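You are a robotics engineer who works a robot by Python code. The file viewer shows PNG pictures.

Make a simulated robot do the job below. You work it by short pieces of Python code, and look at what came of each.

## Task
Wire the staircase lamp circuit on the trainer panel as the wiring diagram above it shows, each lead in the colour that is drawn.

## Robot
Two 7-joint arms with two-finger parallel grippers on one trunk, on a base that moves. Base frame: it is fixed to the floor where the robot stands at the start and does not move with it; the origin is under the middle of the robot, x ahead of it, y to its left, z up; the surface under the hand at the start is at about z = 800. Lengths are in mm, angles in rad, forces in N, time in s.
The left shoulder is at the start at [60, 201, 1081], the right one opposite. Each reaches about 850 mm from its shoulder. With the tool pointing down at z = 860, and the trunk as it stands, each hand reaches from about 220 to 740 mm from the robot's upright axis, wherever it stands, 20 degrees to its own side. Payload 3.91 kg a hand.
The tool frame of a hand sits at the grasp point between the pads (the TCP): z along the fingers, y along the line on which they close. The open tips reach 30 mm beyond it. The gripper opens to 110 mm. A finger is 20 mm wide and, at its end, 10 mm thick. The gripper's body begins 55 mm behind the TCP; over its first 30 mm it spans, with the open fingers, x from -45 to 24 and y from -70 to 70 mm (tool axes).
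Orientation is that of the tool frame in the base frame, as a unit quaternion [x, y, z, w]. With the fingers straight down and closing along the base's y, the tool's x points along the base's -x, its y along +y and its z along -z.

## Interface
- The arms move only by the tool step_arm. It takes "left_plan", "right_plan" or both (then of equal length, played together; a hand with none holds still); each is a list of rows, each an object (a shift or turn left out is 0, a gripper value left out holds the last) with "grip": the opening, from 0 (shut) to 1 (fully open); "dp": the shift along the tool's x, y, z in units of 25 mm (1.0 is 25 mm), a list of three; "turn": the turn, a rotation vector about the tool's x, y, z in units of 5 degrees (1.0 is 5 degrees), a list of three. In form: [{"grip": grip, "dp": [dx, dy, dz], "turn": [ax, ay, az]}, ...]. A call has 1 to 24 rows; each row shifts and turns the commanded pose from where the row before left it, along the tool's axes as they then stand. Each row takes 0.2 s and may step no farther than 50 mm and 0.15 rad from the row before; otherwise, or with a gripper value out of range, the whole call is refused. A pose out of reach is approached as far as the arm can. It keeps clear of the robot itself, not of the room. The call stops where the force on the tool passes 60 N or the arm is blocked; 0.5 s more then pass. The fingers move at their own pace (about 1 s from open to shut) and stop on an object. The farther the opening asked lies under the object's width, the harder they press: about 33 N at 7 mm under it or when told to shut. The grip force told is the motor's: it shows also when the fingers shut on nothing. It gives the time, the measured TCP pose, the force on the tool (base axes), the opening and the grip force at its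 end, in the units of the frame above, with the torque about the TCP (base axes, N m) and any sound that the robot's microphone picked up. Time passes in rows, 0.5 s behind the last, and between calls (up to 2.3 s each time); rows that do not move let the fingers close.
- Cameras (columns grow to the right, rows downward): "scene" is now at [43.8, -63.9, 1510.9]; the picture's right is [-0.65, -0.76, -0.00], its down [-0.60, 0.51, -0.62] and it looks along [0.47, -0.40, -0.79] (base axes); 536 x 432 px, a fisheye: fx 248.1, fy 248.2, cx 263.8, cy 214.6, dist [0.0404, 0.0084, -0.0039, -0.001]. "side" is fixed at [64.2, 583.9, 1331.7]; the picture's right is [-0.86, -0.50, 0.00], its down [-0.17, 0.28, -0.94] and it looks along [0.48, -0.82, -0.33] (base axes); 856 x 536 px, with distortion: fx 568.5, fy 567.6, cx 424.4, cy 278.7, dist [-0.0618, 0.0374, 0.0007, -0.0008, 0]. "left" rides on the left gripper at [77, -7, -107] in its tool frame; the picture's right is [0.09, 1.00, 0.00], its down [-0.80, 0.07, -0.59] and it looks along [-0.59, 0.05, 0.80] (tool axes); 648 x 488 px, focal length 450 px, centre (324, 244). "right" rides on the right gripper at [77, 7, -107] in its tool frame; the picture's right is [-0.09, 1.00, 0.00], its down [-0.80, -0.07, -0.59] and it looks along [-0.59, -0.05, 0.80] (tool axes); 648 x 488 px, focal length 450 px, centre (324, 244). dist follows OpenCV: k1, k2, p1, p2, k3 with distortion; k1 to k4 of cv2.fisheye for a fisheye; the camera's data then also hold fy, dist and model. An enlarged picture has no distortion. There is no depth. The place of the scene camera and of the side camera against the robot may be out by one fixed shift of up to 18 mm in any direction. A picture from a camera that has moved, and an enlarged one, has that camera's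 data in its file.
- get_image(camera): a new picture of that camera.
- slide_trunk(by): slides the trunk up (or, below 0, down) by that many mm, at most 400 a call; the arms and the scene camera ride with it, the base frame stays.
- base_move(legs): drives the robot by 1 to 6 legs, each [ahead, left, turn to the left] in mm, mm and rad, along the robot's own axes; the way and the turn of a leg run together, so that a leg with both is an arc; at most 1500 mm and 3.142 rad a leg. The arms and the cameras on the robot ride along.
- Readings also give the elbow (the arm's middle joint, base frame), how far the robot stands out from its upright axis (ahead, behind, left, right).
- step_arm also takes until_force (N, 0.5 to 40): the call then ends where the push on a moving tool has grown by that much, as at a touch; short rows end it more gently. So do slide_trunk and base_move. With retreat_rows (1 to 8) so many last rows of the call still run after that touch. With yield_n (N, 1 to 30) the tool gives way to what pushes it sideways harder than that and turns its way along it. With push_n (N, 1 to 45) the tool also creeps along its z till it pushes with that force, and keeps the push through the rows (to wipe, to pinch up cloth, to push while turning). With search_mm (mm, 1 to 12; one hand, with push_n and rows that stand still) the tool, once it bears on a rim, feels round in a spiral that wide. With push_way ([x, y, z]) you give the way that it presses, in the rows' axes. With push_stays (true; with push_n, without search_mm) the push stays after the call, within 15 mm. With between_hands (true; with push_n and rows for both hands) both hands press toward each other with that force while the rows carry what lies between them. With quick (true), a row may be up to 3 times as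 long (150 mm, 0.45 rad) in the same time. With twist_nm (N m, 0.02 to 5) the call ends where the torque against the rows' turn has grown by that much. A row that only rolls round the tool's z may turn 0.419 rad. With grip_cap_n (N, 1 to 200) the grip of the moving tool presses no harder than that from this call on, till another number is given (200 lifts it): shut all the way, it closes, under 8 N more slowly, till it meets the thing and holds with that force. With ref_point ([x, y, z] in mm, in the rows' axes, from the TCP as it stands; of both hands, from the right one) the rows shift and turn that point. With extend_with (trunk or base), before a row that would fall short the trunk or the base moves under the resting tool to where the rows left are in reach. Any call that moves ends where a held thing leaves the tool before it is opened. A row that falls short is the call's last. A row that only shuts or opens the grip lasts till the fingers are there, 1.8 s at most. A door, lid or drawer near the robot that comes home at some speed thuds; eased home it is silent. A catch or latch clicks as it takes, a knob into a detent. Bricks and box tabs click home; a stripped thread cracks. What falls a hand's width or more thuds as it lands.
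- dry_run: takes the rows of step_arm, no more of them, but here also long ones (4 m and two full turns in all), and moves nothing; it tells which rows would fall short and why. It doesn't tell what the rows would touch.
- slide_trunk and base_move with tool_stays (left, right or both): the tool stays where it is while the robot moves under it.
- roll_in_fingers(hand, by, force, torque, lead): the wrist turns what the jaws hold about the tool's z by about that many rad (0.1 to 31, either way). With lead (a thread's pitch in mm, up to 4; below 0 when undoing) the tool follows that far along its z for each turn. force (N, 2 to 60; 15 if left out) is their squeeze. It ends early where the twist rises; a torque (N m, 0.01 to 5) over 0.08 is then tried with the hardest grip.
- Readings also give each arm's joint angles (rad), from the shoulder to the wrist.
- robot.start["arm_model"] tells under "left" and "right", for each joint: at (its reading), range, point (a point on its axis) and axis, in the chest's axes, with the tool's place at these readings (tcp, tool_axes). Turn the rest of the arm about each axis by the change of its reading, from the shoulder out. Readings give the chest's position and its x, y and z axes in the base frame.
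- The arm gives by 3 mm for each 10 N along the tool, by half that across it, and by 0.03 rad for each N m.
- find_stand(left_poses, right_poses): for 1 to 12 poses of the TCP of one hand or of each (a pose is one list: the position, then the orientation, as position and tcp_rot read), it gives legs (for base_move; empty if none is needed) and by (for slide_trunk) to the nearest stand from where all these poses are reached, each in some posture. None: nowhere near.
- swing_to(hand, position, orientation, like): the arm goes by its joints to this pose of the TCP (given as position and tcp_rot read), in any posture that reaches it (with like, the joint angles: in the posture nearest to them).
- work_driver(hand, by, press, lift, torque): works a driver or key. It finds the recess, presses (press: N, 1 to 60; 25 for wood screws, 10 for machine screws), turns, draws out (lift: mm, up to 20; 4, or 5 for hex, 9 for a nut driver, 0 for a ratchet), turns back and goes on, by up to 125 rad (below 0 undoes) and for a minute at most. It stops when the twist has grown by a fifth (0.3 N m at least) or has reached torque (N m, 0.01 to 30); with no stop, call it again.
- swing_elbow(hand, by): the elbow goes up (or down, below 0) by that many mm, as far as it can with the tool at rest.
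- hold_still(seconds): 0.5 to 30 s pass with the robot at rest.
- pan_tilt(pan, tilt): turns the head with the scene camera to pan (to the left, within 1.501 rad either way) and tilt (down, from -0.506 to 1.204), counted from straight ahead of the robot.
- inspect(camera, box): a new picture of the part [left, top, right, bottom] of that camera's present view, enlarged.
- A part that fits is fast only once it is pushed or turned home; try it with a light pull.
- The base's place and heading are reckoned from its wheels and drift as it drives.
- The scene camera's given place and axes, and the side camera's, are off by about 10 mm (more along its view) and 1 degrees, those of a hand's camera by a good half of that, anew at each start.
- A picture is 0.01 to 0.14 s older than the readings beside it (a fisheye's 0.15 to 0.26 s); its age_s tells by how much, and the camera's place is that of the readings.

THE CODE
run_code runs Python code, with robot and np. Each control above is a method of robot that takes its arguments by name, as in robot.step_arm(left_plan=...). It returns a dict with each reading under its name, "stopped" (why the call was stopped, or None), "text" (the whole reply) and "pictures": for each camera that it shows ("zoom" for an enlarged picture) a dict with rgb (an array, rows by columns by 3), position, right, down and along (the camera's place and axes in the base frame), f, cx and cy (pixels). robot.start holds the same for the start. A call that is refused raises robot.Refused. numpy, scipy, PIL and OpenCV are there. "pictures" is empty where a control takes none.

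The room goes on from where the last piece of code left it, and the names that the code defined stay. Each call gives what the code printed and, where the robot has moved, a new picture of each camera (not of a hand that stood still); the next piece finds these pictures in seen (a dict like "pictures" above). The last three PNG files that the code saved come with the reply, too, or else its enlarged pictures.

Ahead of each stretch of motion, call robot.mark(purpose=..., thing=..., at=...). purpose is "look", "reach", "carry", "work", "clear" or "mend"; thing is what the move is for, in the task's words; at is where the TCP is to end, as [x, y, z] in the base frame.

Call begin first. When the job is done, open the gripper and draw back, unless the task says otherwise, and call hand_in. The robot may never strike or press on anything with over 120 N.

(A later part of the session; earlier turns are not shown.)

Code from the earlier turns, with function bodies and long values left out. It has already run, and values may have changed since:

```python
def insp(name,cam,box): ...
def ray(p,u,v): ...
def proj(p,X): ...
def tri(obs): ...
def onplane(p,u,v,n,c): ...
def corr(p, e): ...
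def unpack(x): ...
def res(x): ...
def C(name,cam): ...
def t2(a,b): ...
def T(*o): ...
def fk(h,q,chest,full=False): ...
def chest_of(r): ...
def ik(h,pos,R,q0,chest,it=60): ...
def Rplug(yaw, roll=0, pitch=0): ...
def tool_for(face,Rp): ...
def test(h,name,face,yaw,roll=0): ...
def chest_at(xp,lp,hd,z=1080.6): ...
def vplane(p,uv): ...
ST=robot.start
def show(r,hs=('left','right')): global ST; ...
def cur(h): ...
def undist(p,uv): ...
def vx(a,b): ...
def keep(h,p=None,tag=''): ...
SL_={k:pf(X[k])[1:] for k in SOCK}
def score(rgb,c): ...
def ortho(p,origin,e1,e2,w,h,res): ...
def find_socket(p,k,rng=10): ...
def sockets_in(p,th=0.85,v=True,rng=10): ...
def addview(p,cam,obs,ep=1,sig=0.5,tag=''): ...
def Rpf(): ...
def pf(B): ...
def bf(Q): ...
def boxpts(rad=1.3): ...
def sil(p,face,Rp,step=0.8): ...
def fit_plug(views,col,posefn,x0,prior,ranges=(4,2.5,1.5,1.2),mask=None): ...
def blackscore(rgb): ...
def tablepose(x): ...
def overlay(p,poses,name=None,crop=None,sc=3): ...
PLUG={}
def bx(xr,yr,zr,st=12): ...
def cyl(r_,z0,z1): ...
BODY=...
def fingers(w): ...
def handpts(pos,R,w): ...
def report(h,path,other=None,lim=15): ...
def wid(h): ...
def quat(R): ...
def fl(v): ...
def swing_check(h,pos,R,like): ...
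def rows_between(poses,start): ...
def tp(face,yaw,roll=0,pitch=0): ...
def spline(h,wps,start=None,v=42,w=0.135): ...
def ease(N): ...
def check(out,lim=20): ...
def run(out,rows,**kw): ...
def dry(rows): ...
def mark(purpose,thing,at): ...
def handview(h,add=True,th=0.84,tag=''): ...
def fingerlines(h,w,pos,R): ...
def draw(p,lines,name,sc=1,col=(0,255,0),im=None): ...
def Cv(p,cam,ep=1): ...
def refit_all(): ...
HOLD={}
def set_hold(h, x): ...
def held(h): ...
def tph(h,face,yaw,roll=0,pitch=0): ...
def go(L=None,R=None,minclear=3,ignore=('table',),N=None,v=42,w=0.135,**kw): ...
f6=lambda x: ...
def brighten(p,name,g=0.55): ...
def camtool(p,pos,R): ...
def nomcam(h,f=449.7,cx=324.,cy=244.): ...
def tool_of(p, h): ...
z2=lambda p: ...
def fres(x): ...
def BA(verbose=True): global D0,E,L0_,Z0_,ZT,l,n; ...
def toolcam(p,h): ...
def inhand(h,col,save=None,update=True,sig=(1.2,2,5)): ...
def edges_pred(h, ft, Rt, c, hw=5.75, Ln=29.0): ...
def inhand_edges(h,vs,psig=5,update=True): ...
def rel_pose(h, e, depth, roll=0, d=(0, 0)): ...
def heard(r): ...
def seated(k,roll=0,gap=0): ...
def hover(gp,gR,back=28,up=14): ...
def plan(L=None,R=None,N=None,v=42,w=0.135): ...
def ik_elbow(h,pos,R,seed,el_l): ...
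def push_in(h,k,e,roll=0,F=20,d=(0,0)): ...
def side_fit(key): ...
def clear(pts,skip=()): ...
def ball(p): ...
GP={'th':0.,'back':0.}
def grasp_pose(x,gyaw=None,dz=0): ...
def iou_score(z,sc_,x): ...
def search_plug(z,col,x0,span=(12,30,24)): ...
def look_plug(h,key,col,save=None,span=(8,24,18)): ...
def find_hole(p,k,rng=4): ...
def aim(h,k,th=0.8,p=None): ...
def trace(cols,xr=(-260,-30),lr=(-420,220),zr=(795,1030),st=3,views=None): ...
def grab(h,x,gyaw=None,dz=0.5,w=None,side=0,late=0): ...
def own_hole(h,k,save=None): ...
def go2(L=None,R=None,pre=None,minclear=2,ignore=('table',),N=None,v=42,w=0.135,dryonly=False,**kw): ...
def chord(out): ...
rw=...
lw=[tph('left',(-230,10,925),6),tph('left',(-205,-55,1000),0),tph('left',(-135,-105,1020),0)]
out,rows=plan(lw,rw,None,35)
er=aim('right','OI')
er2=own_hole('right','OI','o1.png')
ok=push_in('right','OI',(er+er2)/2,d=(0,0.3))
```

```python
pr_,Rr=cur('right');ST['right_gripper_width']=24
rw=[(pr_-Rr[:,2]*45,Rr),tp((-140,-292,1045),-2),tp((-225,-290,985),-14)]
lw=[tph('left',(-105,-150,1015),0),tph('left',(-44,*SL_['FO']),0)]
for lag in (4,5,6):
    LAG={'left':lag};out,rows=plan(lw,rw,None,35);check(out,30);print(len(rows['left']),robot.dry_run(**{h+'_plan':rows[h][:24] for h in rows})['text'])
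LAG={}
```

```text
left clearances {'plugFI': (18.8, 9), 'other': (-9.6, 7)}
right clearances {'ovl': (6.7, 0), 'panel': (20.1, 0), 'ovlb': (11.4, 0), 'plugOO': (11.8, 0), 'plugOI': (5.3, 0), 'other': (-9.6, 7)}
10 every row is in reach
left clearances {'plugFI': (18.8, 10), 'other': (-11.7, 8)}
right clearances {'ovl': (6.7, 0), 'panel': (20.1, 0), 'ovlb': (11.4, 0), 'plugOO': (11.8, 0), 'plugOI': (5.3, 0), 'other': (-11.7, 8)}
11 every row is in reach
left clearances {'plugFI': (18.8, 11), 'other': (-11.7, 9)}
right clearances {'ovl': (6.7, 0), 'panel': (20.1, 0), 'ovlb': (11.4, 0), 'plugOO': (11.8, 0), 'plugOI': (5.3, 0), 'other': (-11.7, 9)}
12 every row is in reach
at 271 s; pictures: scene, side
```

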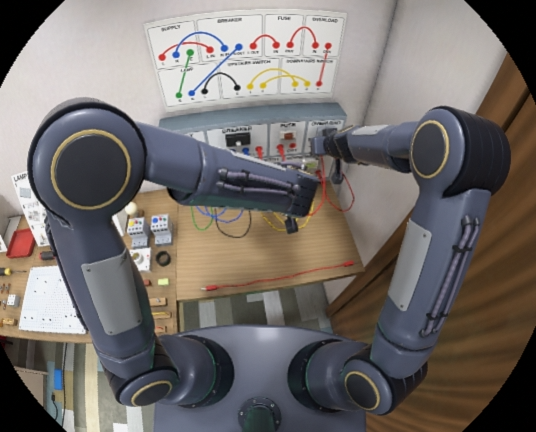

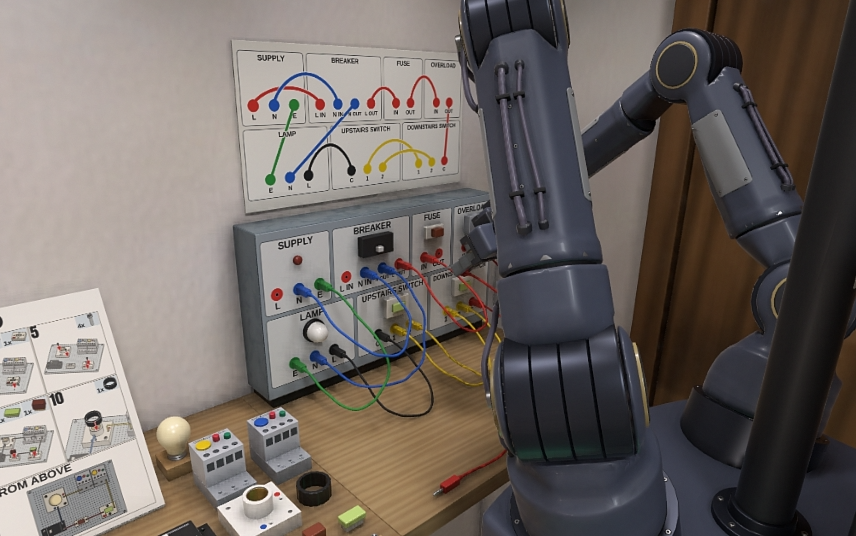

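```python
from scipy.spatial import cKDTree
def gaps(out): return np.round([cKDTree(handpts(*a)).query(handpts(*b))[0].min() for a,b in zip(out['left'],out['right'])])
for end,yw in (((-225,-305,975),-16),((-240,-310,975),-20),((-250,-305,965),-18),((-250,-315,960),-24)):
  for mid in ((-105,-150,1015),(-90,-150,1013)):
    rw=[(pr_-Rr[:,2]*45,Rr),tp((-145,-305,1042),-4),tp(end,yw)]
    lw=[tph('left',mid,0),tph('left',(-44,*SL_['FO']),0)]
    LAG={'left':5};out,rows=plan(lw,rw,None,35);print(end,yw,mid,gaps(out),robot.dry_run(**{h+'_plan':rows[h][:24] for h in rows})['text'][:200])
LAG={}
print(pf(BODY@Rr.T+pr_).min(0),pf(BODY@Rr.T+pr_).max(0))
```

```text
(-225, -305, 975) -16 (-105, -150, 1015) [71. 61. 64. 75. 80. 66. 44. 39. 24. 21. 25.] every row is in reach
(-225, -305, 975) -16 (-90, -150, 1013) [71. 61. 64. 75. 80. 69. 52. 47. 31. 24. 25.] every row is in reach
(-240, -310, 975) -20 (-105, -150, 1015) [72. 62. 62. 72. 80. 67. 45. 36. 28. 28. 33.] every row is in reach
(-240, -310, 975) -20 (-90, -150, 1013) [72. 62. 62. 72. 80. 70. 52. 45. 35. 31. 33.] every row is in reach
(-250, -305, 965) -18 (-105, -150, 1015) [72. 62. 63. 73. 80. 66. 45. 43. 29. 31. 37.] every row is in reach
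(-250, -305, 965) -18 (-90, -150, 1013) [72. 62. 63. 73. 80. 70. 53. 50. 36. 34. 37.] every row is in reach
(-250, -315, 960) -24 (-105, -150, 1015) [72. 62. 63. 74. 80. 66. 45. 41. 30. 29. 32.] every row is in reach
(-250, -315, 960) -24 (-90, -150, 1013) [72. 62. 63. 74. 80. 69. 53. 49. 37. 32. 32.] every row is in reach
[-260.8  -328.32 1002.66] [ -54.61 -216.04 1224.65]
at 271 s; pictures: scene, side
```

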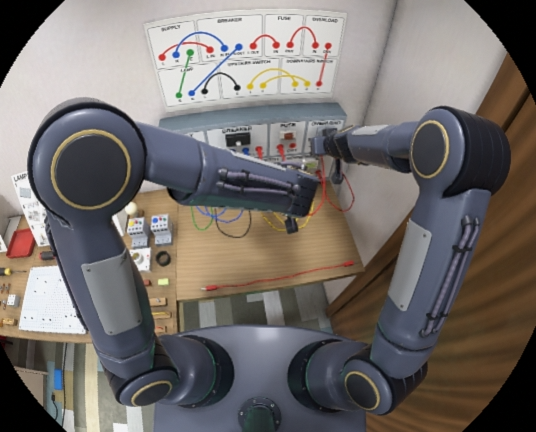

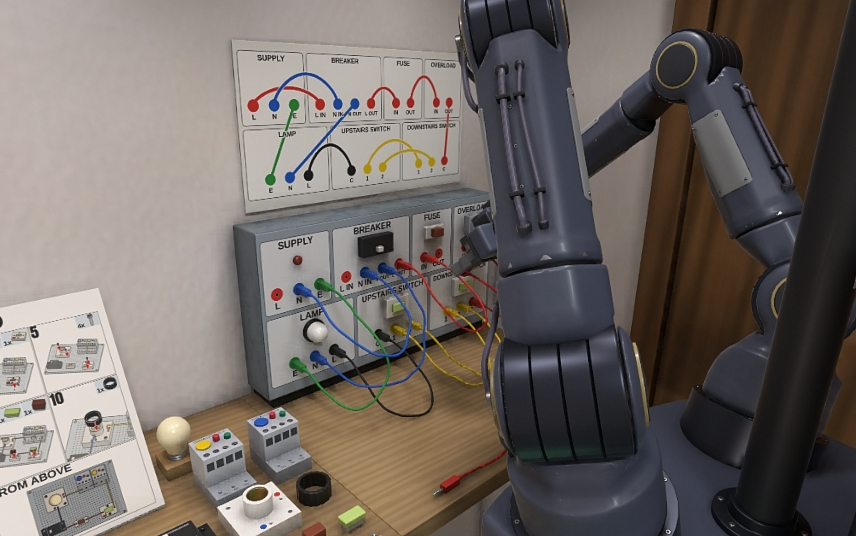

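```python
ch=chest_of(ST)
def elb(h,pose,seed):
    q,e,_=ik(h,pose[0],pose[1],np.array(seed,float),ch,100);return q.round(2),pf(fk(h,q,ch,True)[2][3]).round(),e
q0=[0.03,0.33,0.19,2.36,0.8,-0.61,-0.9]
for end,yw in (((-205,-275,975),-14),((-225,-305,975),-16),((-240,-310,975),-20),((-240,-305,975),-20),((-250,-305,965),-18),((-245,-303,965),-20),((-145,-305,1042),-4)):
    print(end,yw,elb('right',tp(end,yw),q0))
q=np.array(ST['right_joint angles'])
rw=[(pr_-Rr[:,2]*45,Rr),tp((-145,-300,1042),-5),tp((-245,-305,968),-20)]
lw=[tph('left',(-90,-150,1013),0),tph('left',(-44,*SL_['FO']),0)]
LAG={'left':5};out,rows=plan(lw,rw,None,35);LAG={};print(gaps(out))
for o in out['right']:
    q,e_,_=elb('right',o,q);print(e_,end=' ')
```

```text
(-205, -275, 975) -14 (array([ 0.03,  0.33,  0.19,  2.36,  0.8 , -0.6 , -0.9 ]), array([-547., -332., 1378.]), np.float64(8.357442819794203e-05))
(-225, -305, 975) -16 (array([ 0.12,  0.26,  0.17,  2.4 ,  0.71, -0.56, -0.86]), array([-571., -336., 1382.]), np.float64(1.69191678995075e-06))
(-240, -310, 975) -20 (array([ 0.09,  0.24,  0.16,  2.44,  0.78, -0.62, -0.84]), array([-575., -333., 1385.]), np.float64(9.088297915059513e-05))
(-240, -305, 975) -20 (array([ 0.07,  0.25,  0.17,  2.45,  0.8 , -0.64, -0.85]), array([-573., -332., 1385.]), np.float64(5.3478955740483485e-05))
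(-250, -305, 965) -18 (array([ 0.13,  0.25,  0.18,  2.49,  0.67, -0.64, -0.77]), array([-572., -336., 1382.]), np.float64(1.3424767113798e-06))
(-245, -303, 965) -20 (array([ 0.09,  0.28,  0.18,  2.47,  0.74, -0.68, -0.79]), array([-563., -335., 1381.]), np.float64(6.298695736020161e-05))
(-145, -305, 1042) -4 (array([-0.15,  0.23, -0.14,  2.07,  1.36, -0.13, -1.67]), array([-577., -315., 1392.]), np.float64(4.210927013114877e-05))
[72. 62. 61. 68. 73. 62. 47. 43. 31. 29. 31.]
[-450. -241. 1360.] [-475. -238. 1375.] [-502. -252. 1386.] [-533. -268. 1395.] [-562. -279. 1400.] [-586. -287. 1402.] [-597. -299. 1400.] [-590. -301. 1399.] [-575. -300. 1397.] [-564. -298. 1395.] [-564. -298. 1395.]
at 271 s; pictures: none, as the robot has not moved
```

```python
mark('carry','left plug of the third red lead to fuse OUT',tph('left',(0,*SL_['FO']),0)[0])
LAG={'left':5};r=go2(L=lw,R=rw,pre={'right':24},v=35);LAG={}
el=aim('left','FO');el2=own_hole('left','FO','o1.png')
```

```text
left clearances {'other': (3.9, 9)}
right clearances {'ovl': (6.7, 0), 'ovlb': (11.4, 0), 'plugOO': (11.7, 0), 'plugOI': (5.2, 0), 'other': (3.9, 9)}
t 274.0 stopped None
left tcp [ -75.2 -196.1 1021.1] F [ 0.9 -0.2 -1.1] w 11.1 gf 33.3 elbow [-365.   42. 1309.] q [-0.69  1.02  0.01  1.32 -1.37  0.89  1.72]
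right tcp [-275.6 -293.3  987.4] F [ 0.  -0.5 -0.4] w 24.0 gf 0.1 elbow [-561. -301. 1394.] q [-0.29  0.29 -0.25  2.48  0.62 -0.61 -0.61]
left rows 13 miss [ 2.8 -0.1  0.9] [ 0.05 -0.1  -0.01]
right rows 13 miss [ 0.9  0.2 -3.1] [-0.03 -0.51 -0.1 ]
NO SOCKET SEEN
FO seen [] face rel. socket (picture) [-40.89  -0.98  -0.25] (reading) [-41.12  -0.06   0.96]
FO hole off [-0.9 -0.5] 0.83 face rel socket [-40.89  -0.08   0.25]
at 274 s; pictures: scene, right, left, side, o1.png
```

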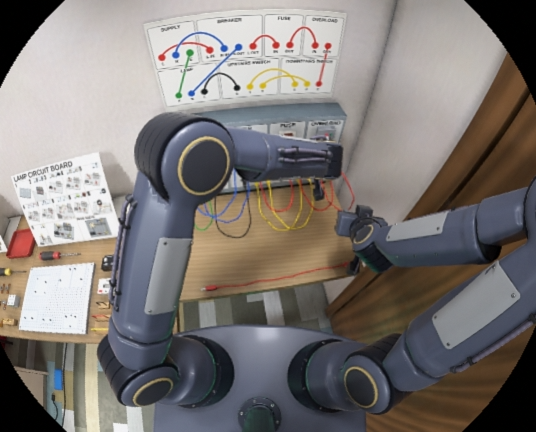

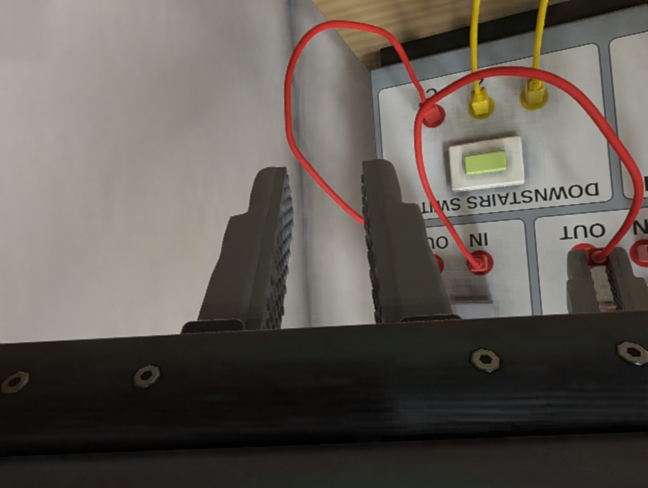

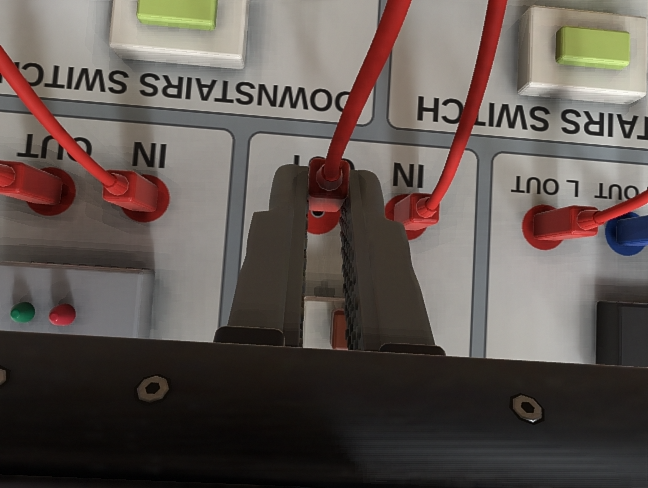

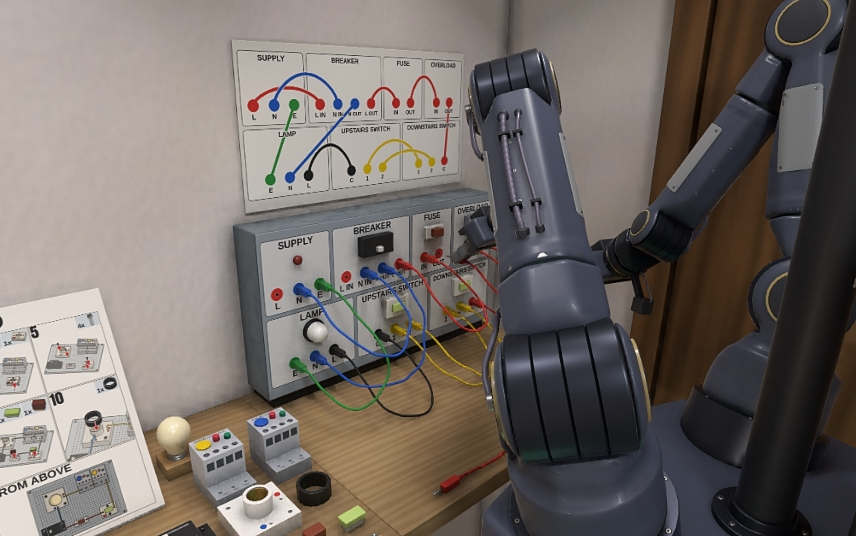

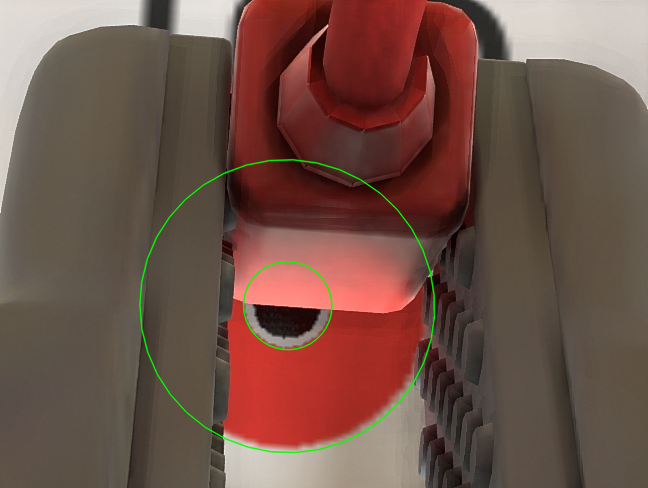

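```python
ok=push_in('left','FO',el2,d=(0,0.0));print(ok)
if ok: x9=side_fit(('l',9))
```

```text
t 278.4 stopped stopped in row 19 (left hand): the force on the tool changed by as much as was asked; the commanded pose now lies on the row's line, as far along as the tool got
left tcp [ -35.4 -197.  1020.6] F [-5.   2.3  2.3] w 11.1 gf 33.7 elbow [-343.   42. 1287.] q [-0.63  1.08  0.02  1.17 -1.32  0.88  1.58]
FO face rel socket [-1.55 -0.75  0.12] ['heard: snap']
True
('l', 9) [-336.98  118.26   91.21] (array([-335.54,  115.45,   91.48]), [85], 0.034674390967570856, np.float64(-0.2866246584773118))
at 278 s; pictures: scene, left, side, 416_zoom.png
```

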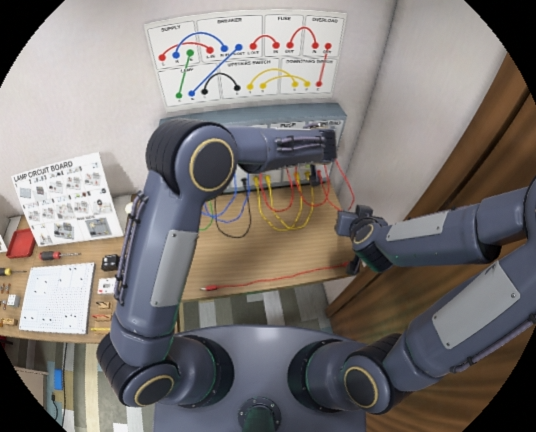

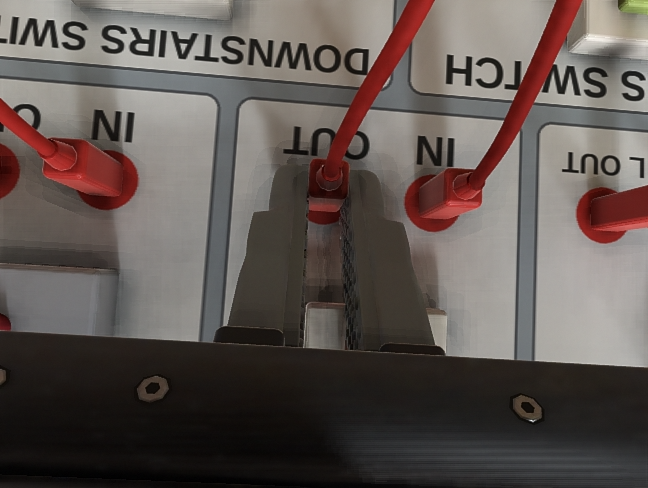

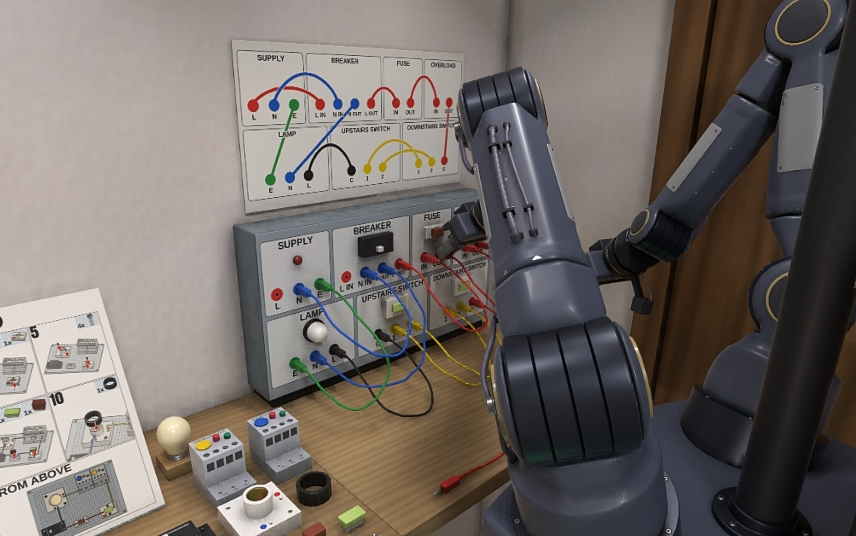

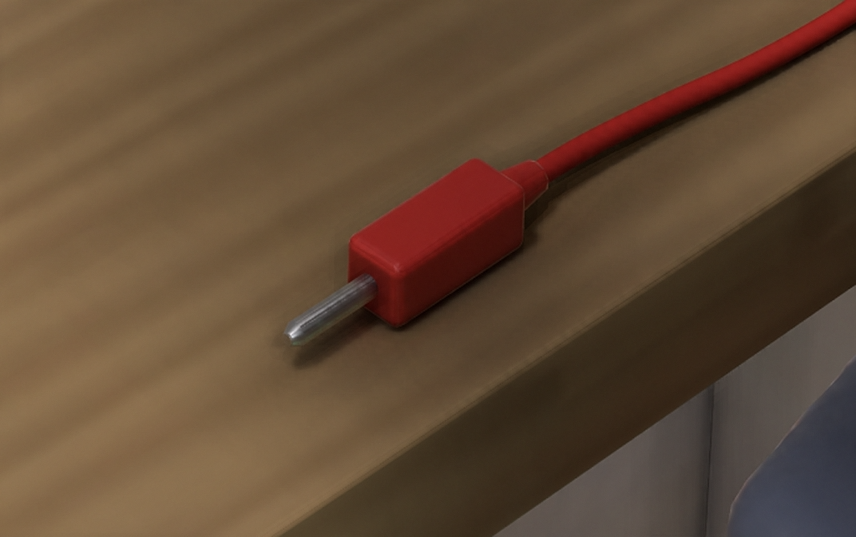

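```python
PLUG['l',9]=x9+[-0.5,0.8,0];PLUG['r',9]=np.array([-329.0,-336.5,-88.7])
GP.update(th=0,back=1);ST['left_gripper_width']=24
pl_,Rl=cur('left')
for gy in (84,82,80,78,75):
    gp,gR=grasp_pose(PLUG['l',9],gy,0.2)
    lw=[(pl_-Rl[:,2]*45,Rl),tp((-150,-110,1045),3),tp((-265,55,950),38),(hover(gp,gR,14,26),gR)]
    out,rows=plan(lw,None,None,38)
    rr=rows_between(out['left']+[(gp,gR)],cur('left'))
    print(gy,len(rr),robot.dry_run(left_plan=rr[:24])['text'][:400])
check(out,40)
GP.update(th=0,back=2)
for gy in (-87,-84,-80):
    gp2,gR2=grasp_pose(PLUG['r',9],gy,0)
    o2,r2=plan(None,[tp((-295,-320,905),-52),(hover(gp2,gR2,12,26),gR2,24)],None,35)
    print(gy,robot.dry_run(right_plan=rows_between(o2['right']+[(gp2,gR2)],cur('right')))['text'][:400])
```

```text
84 19 every row is in reach
82 19 every row is in reach
80 19 every row is in reach
78 19 every row is in reach
75 18 every row is in reach
left clearances {'fuse': (10.1, 0), 'panel': (18.9, 0), 'table': (38.5, 16), 'plugFI': (12.0, 0), 'plugFO': (4.0, 0), 'other': (-2.1, 2)}
-87 every row is in reach
-84 every row is in reach
-80 every row is in reach
at 278 s; pictures: scene, side
```

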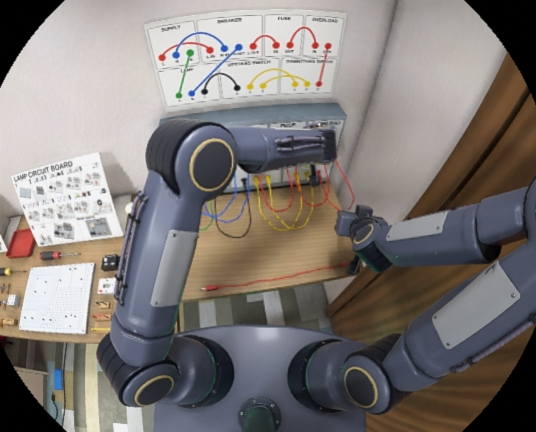

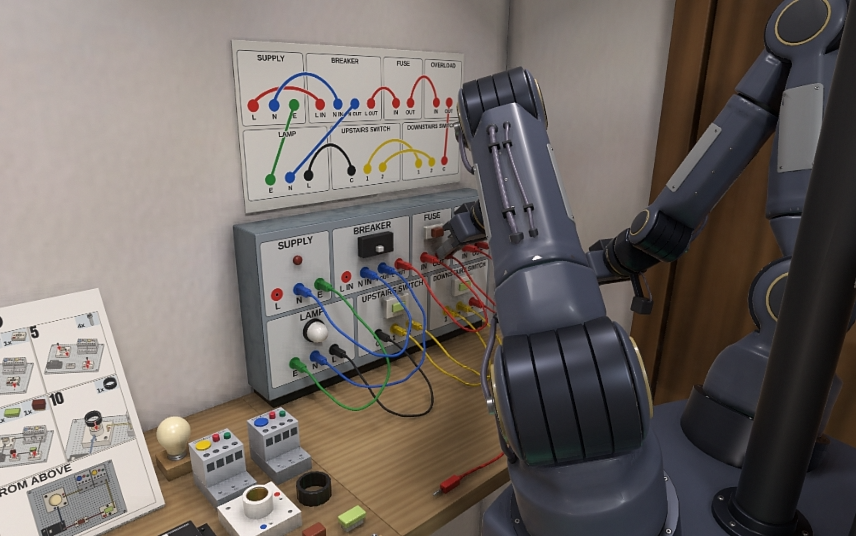

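```python
GP.update(th=0,back=1);gp,gR=grasp_pose(PLUG['l',9],81,0.2)
lw=[(pl_-Rl[:,2]*45,Rl),tp((-145,-100,1045),3),tp((-265,55,950),38),(hover(gp,gR,14,26),gR)]
mark('reach','left plug of the last red lead',gp)
r=go2(L=lw,pre={'left':25},v=38)
x,dd=look_plug('left',('l',9),'red','o1.png',(4,8,6))
```

```text
left clearances {'fuse': (10.2, 0), 'plugFI': (11.5, 0), 'plugFO': (4.5, 0), 'other': (0.0, 2)}
t 282.9 stopped None
left tcp [-337.8   70.8  853.2] F [0.8 0.2 0. ] w 24.8 gf 0.0 elbow [-389.  -10. 1289.] q [-0.85  1.15 -0.2   2.   -0.73  1.08  3.01]
left rows 20 miss [ 2.  -0.5 -5.1] [-0.38 -0.26 -0.35]
('l', 9) was [-336.04  116.25   91.48] now [-334.84  116.76   90.57] 0.79 [62] 0.13 reading-picture [-1.5  -0.2   0.94]
at 283 s; pictures: scene, left, side, o1.png
```

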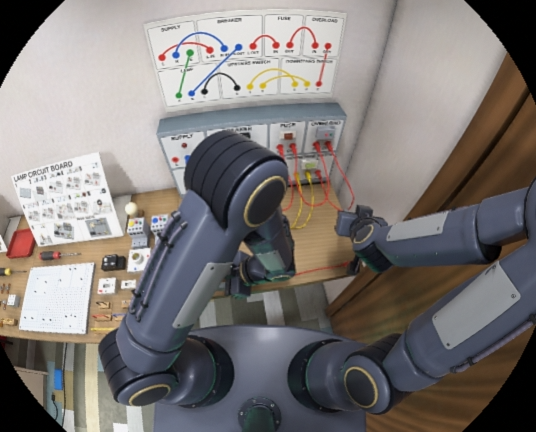

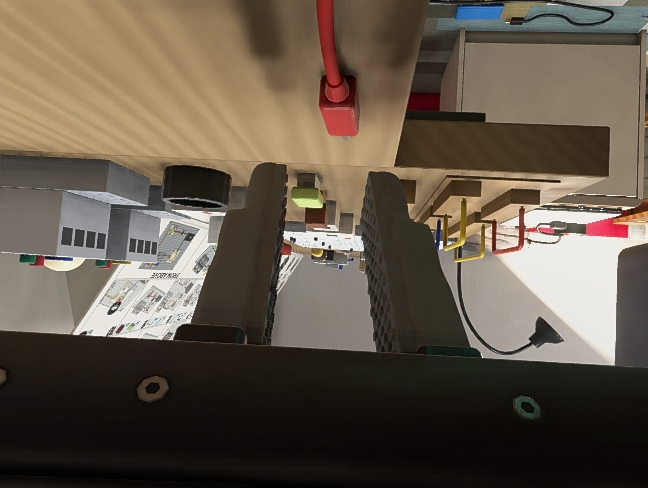

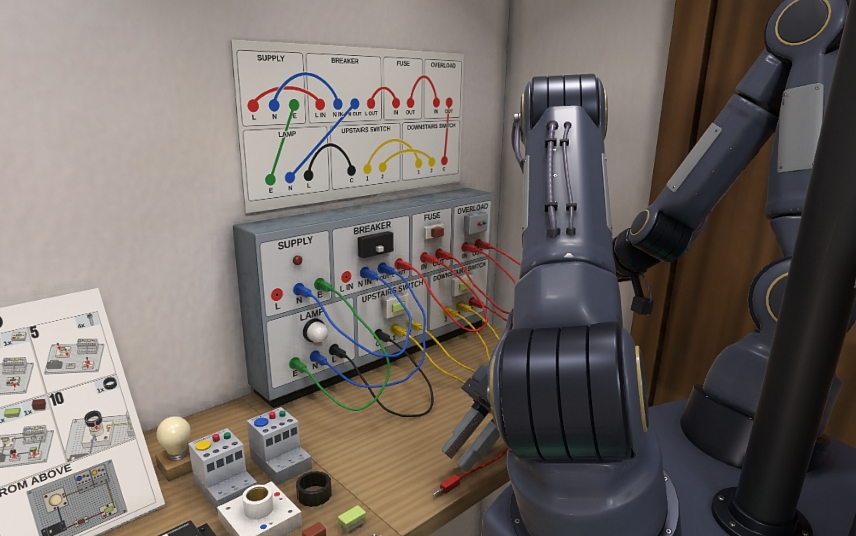

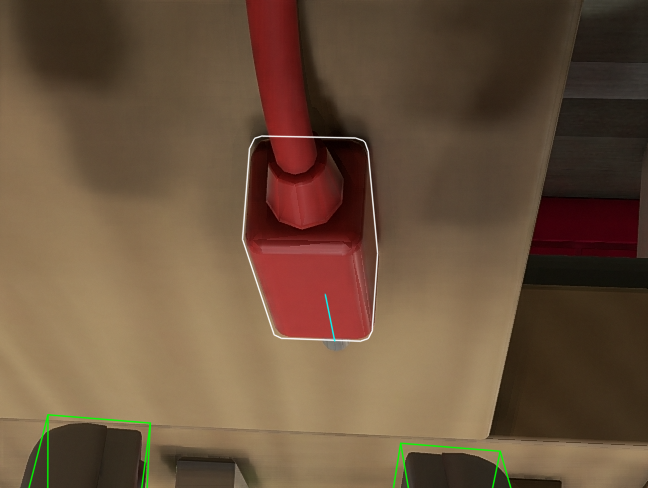

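```python
xl=np.array([-335.5,116.5,91.0]);gp,gR=grasp_pose(xl,81,0.3)
t=robot.dry_run(left_plan=rows_between([(gp,gR)],cur('left')))['text'];print(t);assert t.strip()=='every row is in reach'
r=grab('left',xl,81,0.3)
```

```text
every row is in reach
t 284.7 stopped None
left tcp [-339.2   83.9  823.9] F [0.2 0.4 0.2] w 11.0 gf 32.9 elbow [-396.  -35. 1266.] q [-0.88  1.25 -0.28  2.   -0.7   0.97  3.  ]
miss [-1.4  1.7  0.5] low corner 802.0
left hold [-3.51  0.   40.24] 130.09 nominal [-4.37  0.   40.13] 130.0
[[369.0, 84.0], [354.0, 309.0], [320.0, 404.0]]
at 285 s; pictures: scene, left, side, 434_zoom.png
```

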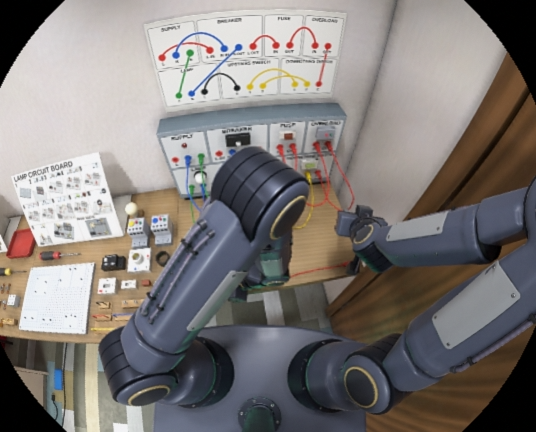

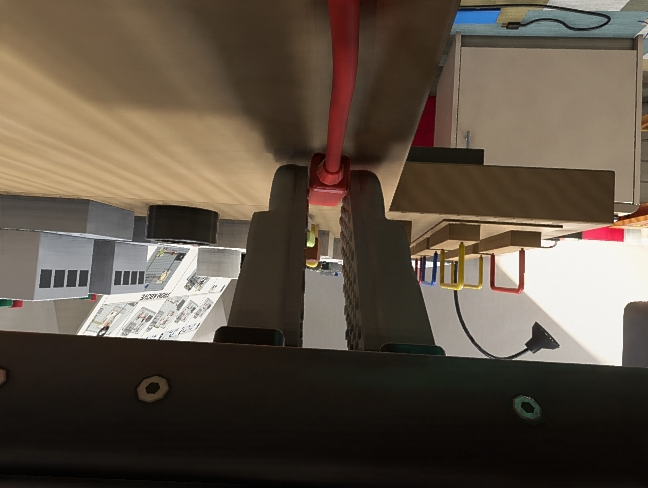

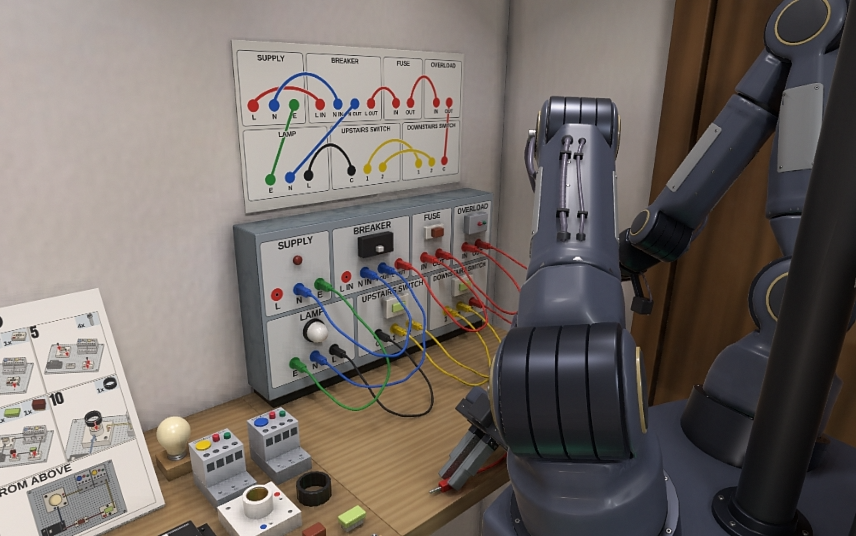

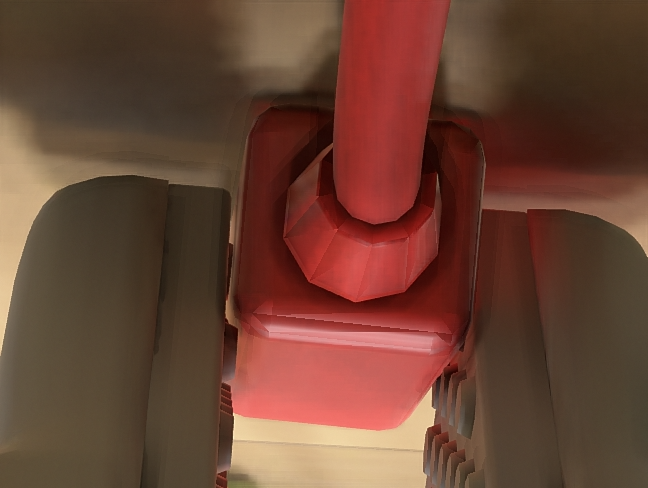

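```python
inhand_edges('left',[110,336,424])
GP.update(th=0,back=2);gp,gR=grasp_pose(PLUG['r',9],-86)
lw=[tph('left',(-329,110,824),76),tph('left',(-280,80,848),48),tph('left',(-232,44,864),13)]
rw=[tp((-295,-322,905),-54),(hover(gp,gR,12,26),gR,24)]
LAG={'right':5};out,rows=plan(lw,rw,None,35);check(out,50);print(gaps(out))
print(robot.dry_run(**{h+'_plan':rows[h][:24] for h in rows})['text'])
print([round(np.linalg.norm(pf(o[0]+o[1]@(HOLD['left'][0]-30*HOLD['left'][1][:,0]))-np.array([-329.6,-306.5,800.6]))) for o in out['left']])
print([pf(handpts(*o))[:,0].min().round() for o in out['left']],[pf(handpts(*o))[:,0].min().round() for o in out['right']])
LAG={}
```

```text
left along,up,nose-down [0.05 1.23 0.25] pred [[368.0, 110.0], [352.0, 336.0], [319.0, 424.0]]
left clearances {'table': (20.6, 0), 'other': (8.3, 13)}
right clearances {'table': (37.1, 15), 'other': (8.3, 13)}
[84. 77. 75. 77. 83. 85. 81. 70. 60. 52. 47. 41. 35. 33. 33. 34.]
left hand would fall short: row 10 (row 10: the arm would meet the robot's body; short by 5.0 mm and 0.087 rad; another posture of the arm reaches the last pose; with extend_with the robot looks for a place from which the rows are in reach)
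[390, 384, 378, 373, 369, 366, 363, 360, 358, 357, 356, 356, 356, 356, 356, 356]
[np.float64(-427.0), np.float64(-443.0), np.float64(-456.0), np.float64(-465.0), np.float64(-472.0), np.float64(-478.0), np.float64(-484.0), np.float64(-486.0), np.float64(-486.0), np.float64(-485.0), np.float64(-485.0), np.float64(-485.0), np.float64(-485.0), np.float64(-485.0), np.float64(-485.0), np.float64(-485.0)] [np.float64(-491.0), np.float64(-491.0), np.float64(-491.0), np.float64(-491.0), np.float64(-491.0), np.float64(-492.0), np.float64(-493.0), np.float64(-491.0), np.float64(-485.0), np.float64(-477.0), np.float64(-465.0), np.float64(-450.0), np.float64(-433.0), np.float64(-415.0), np.float64(-402.0), np.float64(-395.0)]
at 285 s; pictures: scene, side
```

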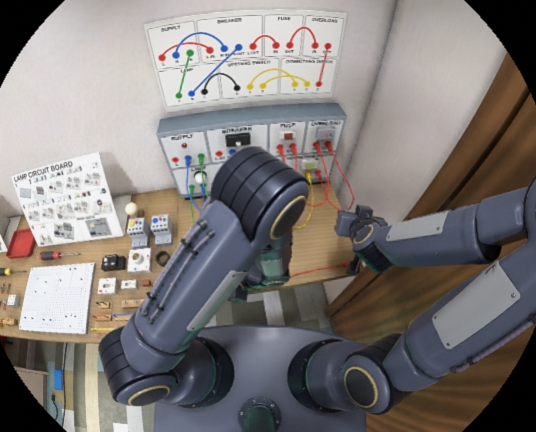

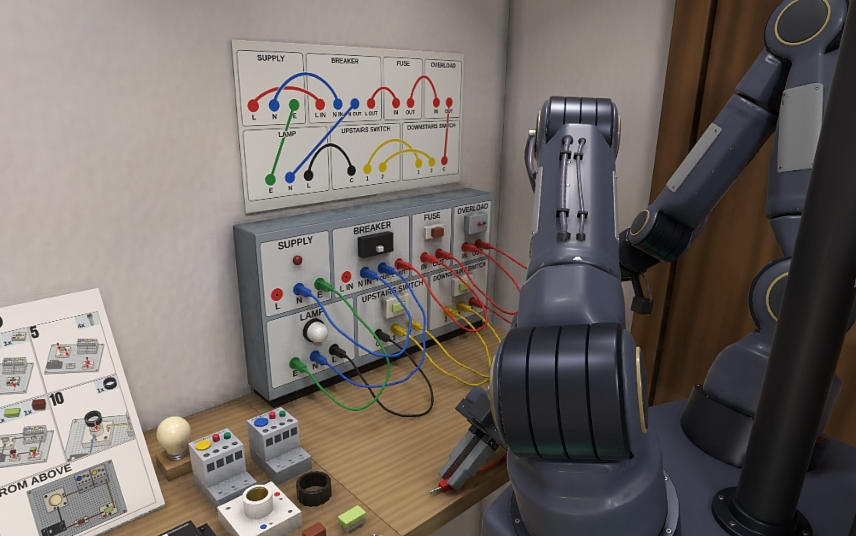

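```python
for end,yw in (((-220,48,866),13),((-212,48,866),12),((-215,52,875),10),((-205,48,862),12),((-215,55,866),16)):
    lw=[tph('left',(-327,110,824),76),tph('left',(-272,82,848),48),tph('left',end,yw)]
    LAG={'right':5};out,rows=plan(lw,rw,None,35)
    print(end,yw,gaps(out).min(),round(np.linalg.norm(pf(out['left'][-1][0]+out['left'][-1][1]@(HOLD['left'][0]-30*HOLD['left'][1][:,0]))-np.array([-329.6,-306.5,800.6]))),robot.dry_run(**{h+'_plan':rows[h][:24] for h in rows})['text'][:200])
LAG={}
tr=trace(['blue','green'],xr=(-260,-100),lr=(-60,180),zr=(810,1000))
for col,q in tr.items():
    print(col)
    for l0 in range(-60,180,15):
        a=q[(q[:,1]>=l0)&(q[:,1]<l0+6)]
        if len(a): print('  ',l0,np.median(a,0),a[:,0].min(),a[:,2].min(),a[:,2].max())
```

```text
(-220, 48, 866) 13 35.0 363 every row is in reach
(-212, 48, 866) 12 37.0 365 every row is in reach
(-215, 52, 875) 10 48.0 371 every row is in reach
(-205, 48, 862) 12 36.0 366 every row is in reach
(-215, 55, 866) 16 33.0 369 every row is in reach
blue
   0 [-173.    3.  933.] -176.0 927.0 939.0
   15 [-143.    18.   910.5] -191.0 882.0 990.0
   30 [-110.   30.  888.] -119.0 882.0 897.0
   90 [-107.   90.  933.] -125.0 927.0 939.0
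   105 [-146.  108.  942.] -158.0 876.0 948.0
   120 [-119.  120.  957.] -137.0 879.0 969.0
green
   75 [-113.   78.  963.] -131.0 921.0 975.0
   90 [-101.   90.  984.] -104.0 981.0 984.0
   105 [-134.  108.  993.] -209.0 957.0 999.0
   120 [-131.  120.  957.] -182.0 891.0 966.0
   135 [-119.  135.  849.] -137.0 840.0 906.0
at 285 s; pictures: scene, side, 443_zoom.png, 444_zoom.png
```

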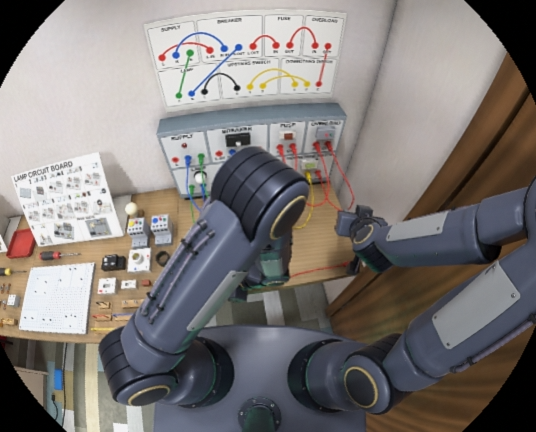

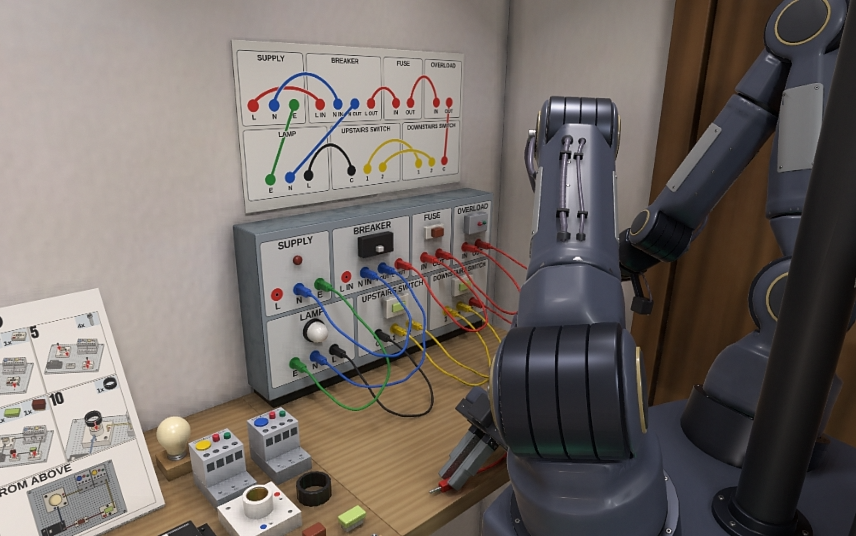

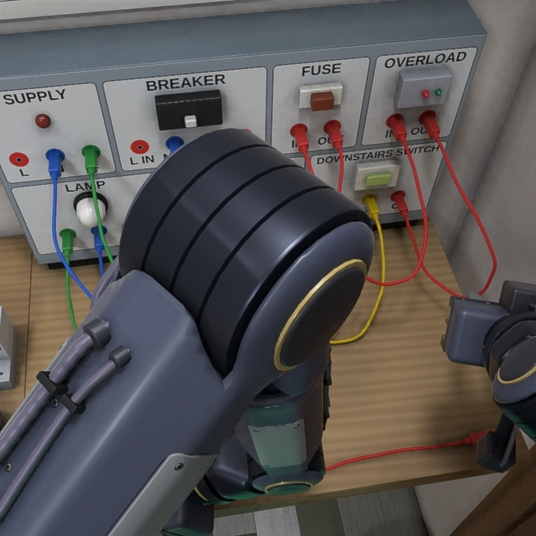

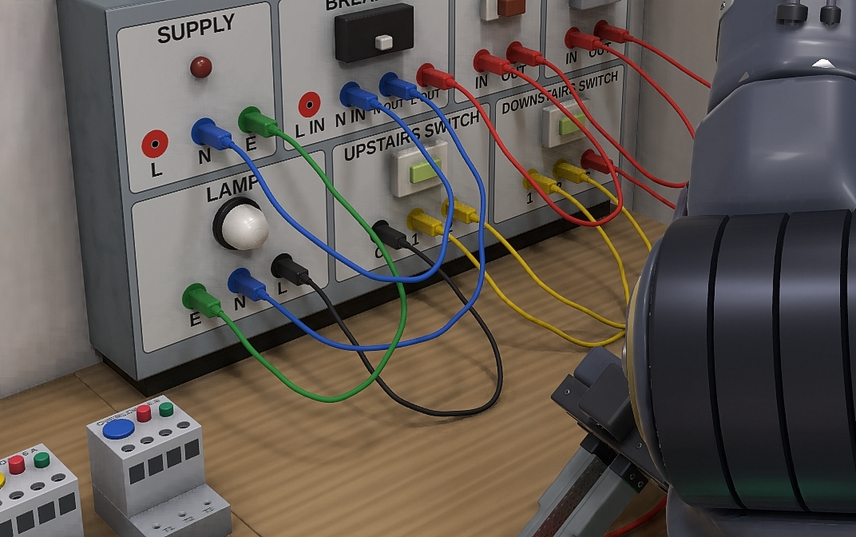

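```python
lw=[tph('left',(-327,110,824),76),tph('left',(-272,81,848),48),tph('left',(-214,45,870),11)]
mark('reach','right plug of the last red lead',gp)
LAG={'right':4};out,rows=plan(lw,rw,None,35);print(gaps(out))
if gaps(out).min()<33: LAG={'right':5}
r=go2(L=lw,R=rw,v=35);LAG={}
x,dd=look_plug('right',('r',9),'red','o1.png')
```

```text
[84. 78. 78. 79. 79. 76. 66. 54. 44. 44. 44. 40. 38. 38. 38.]
left clearances {}
right clearances {}
t 288.2 stopped None
left tcp [-245.9   38.7  890.9] F [-0.2 -0.5 -0.6] w 11.0 gf 33.2 elbow [-395.   38. 1330.] q [-0.81  0.95 -0.23  2.35 -2.01  0.92  3.  ]
right tcp [-329.5 -293.8  856.7] F [ 0.2  0.5 -0.4] w 24.0 gf 0.1 elbow [-371. -208. 1291.] q [-0.41  0.99 -0.13  2.15  1.7  -1.1  -0.11]
left rows 15 miss [ 0.7  0.1 -1.1] [0.25 0.11 0.38]
right rows 15 miss [ 1.8 -1.9 -0.1] [-0.02  0.13  0.04]
('r', 9) was [-329.  -336.5  -88.7] now [-329.49 -333.82  -90.24] 0.83 [75] 0.09 reading-picture [ 1.16 -1.11  1.26]
at 288 s; pictures: scene, right, left, side, o1.png
```

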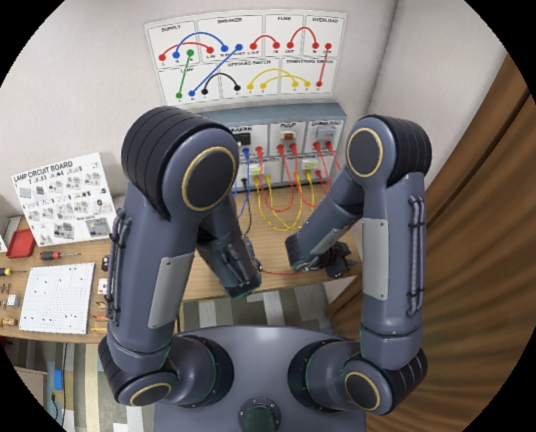

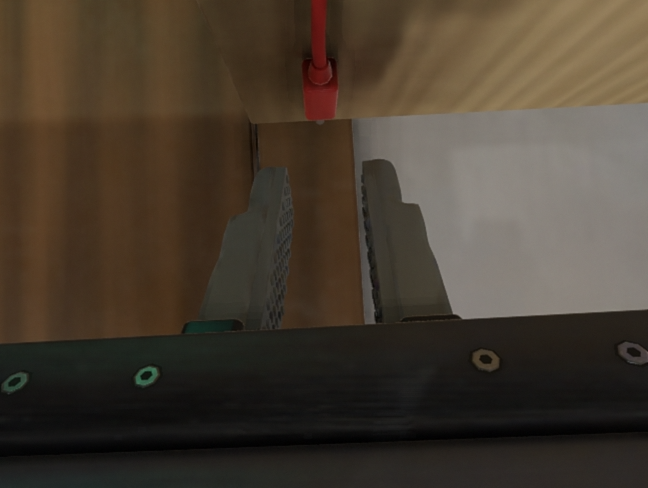

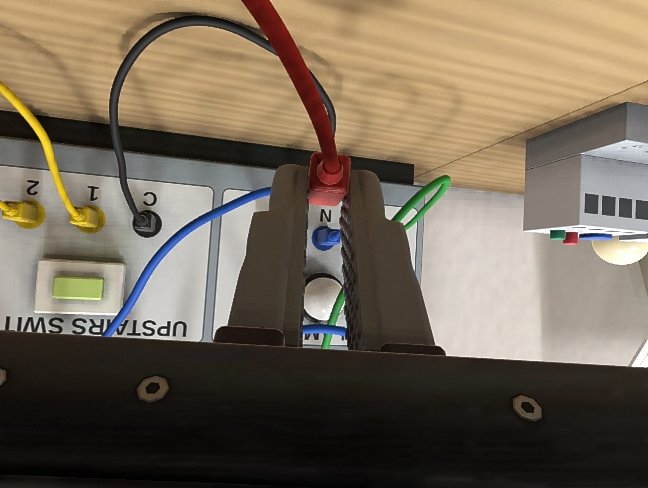

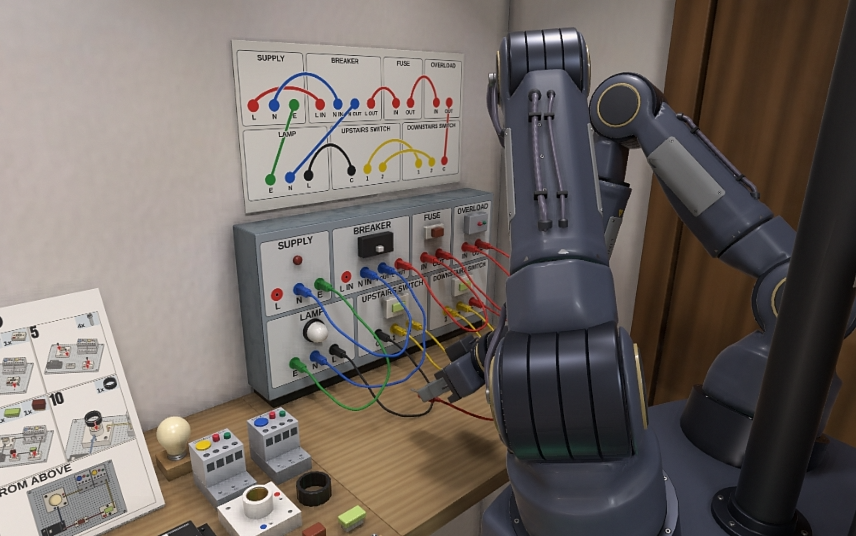

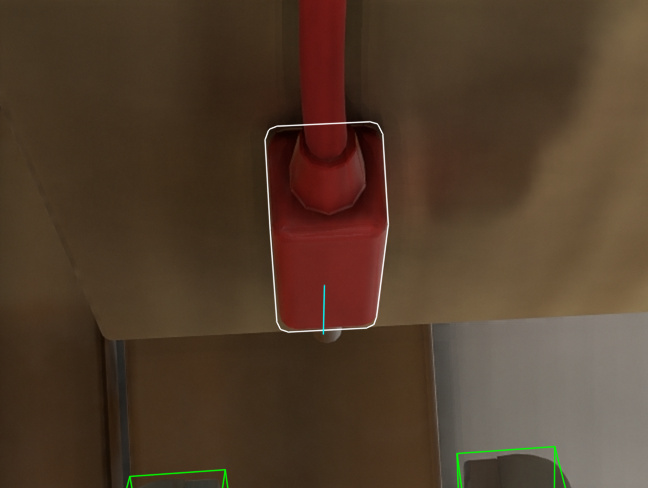

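```python
xr=np.array([-329.2,-336.5,-89.5]);gp,gR=grasp_pose(xr,-87,0.0)
t=robot.dry_run(right_plan=rows_between([(gp,gR)],cur('right')))['text'];print(t);assert t.strip()=='every row is in reach'
r=grab('right',xr,-87,0.0)
```

```text
every row is in reach
t 289.9 stopped None
right tcp [-332.  -299.2  823.4] F [ 0.  -0.4 -0.8] w 11.0 gf 33.2 elbow [-352. -201. 1262.] q [-0.37  1.1  -0.16  2.11  1.65 -1.07 -0.03]
miss [-1.7  1.8  0.3] low corner 801.5
right hold [-6.64  0.   43.25] 130.03 nominal [-4.37  0.   40.13] 130.0
[[315.0, 94.0], [327.0, 302.0], [351.0, 390.0]]
at 290 s; pictures: scene, right, side, 453_zoom.png
```

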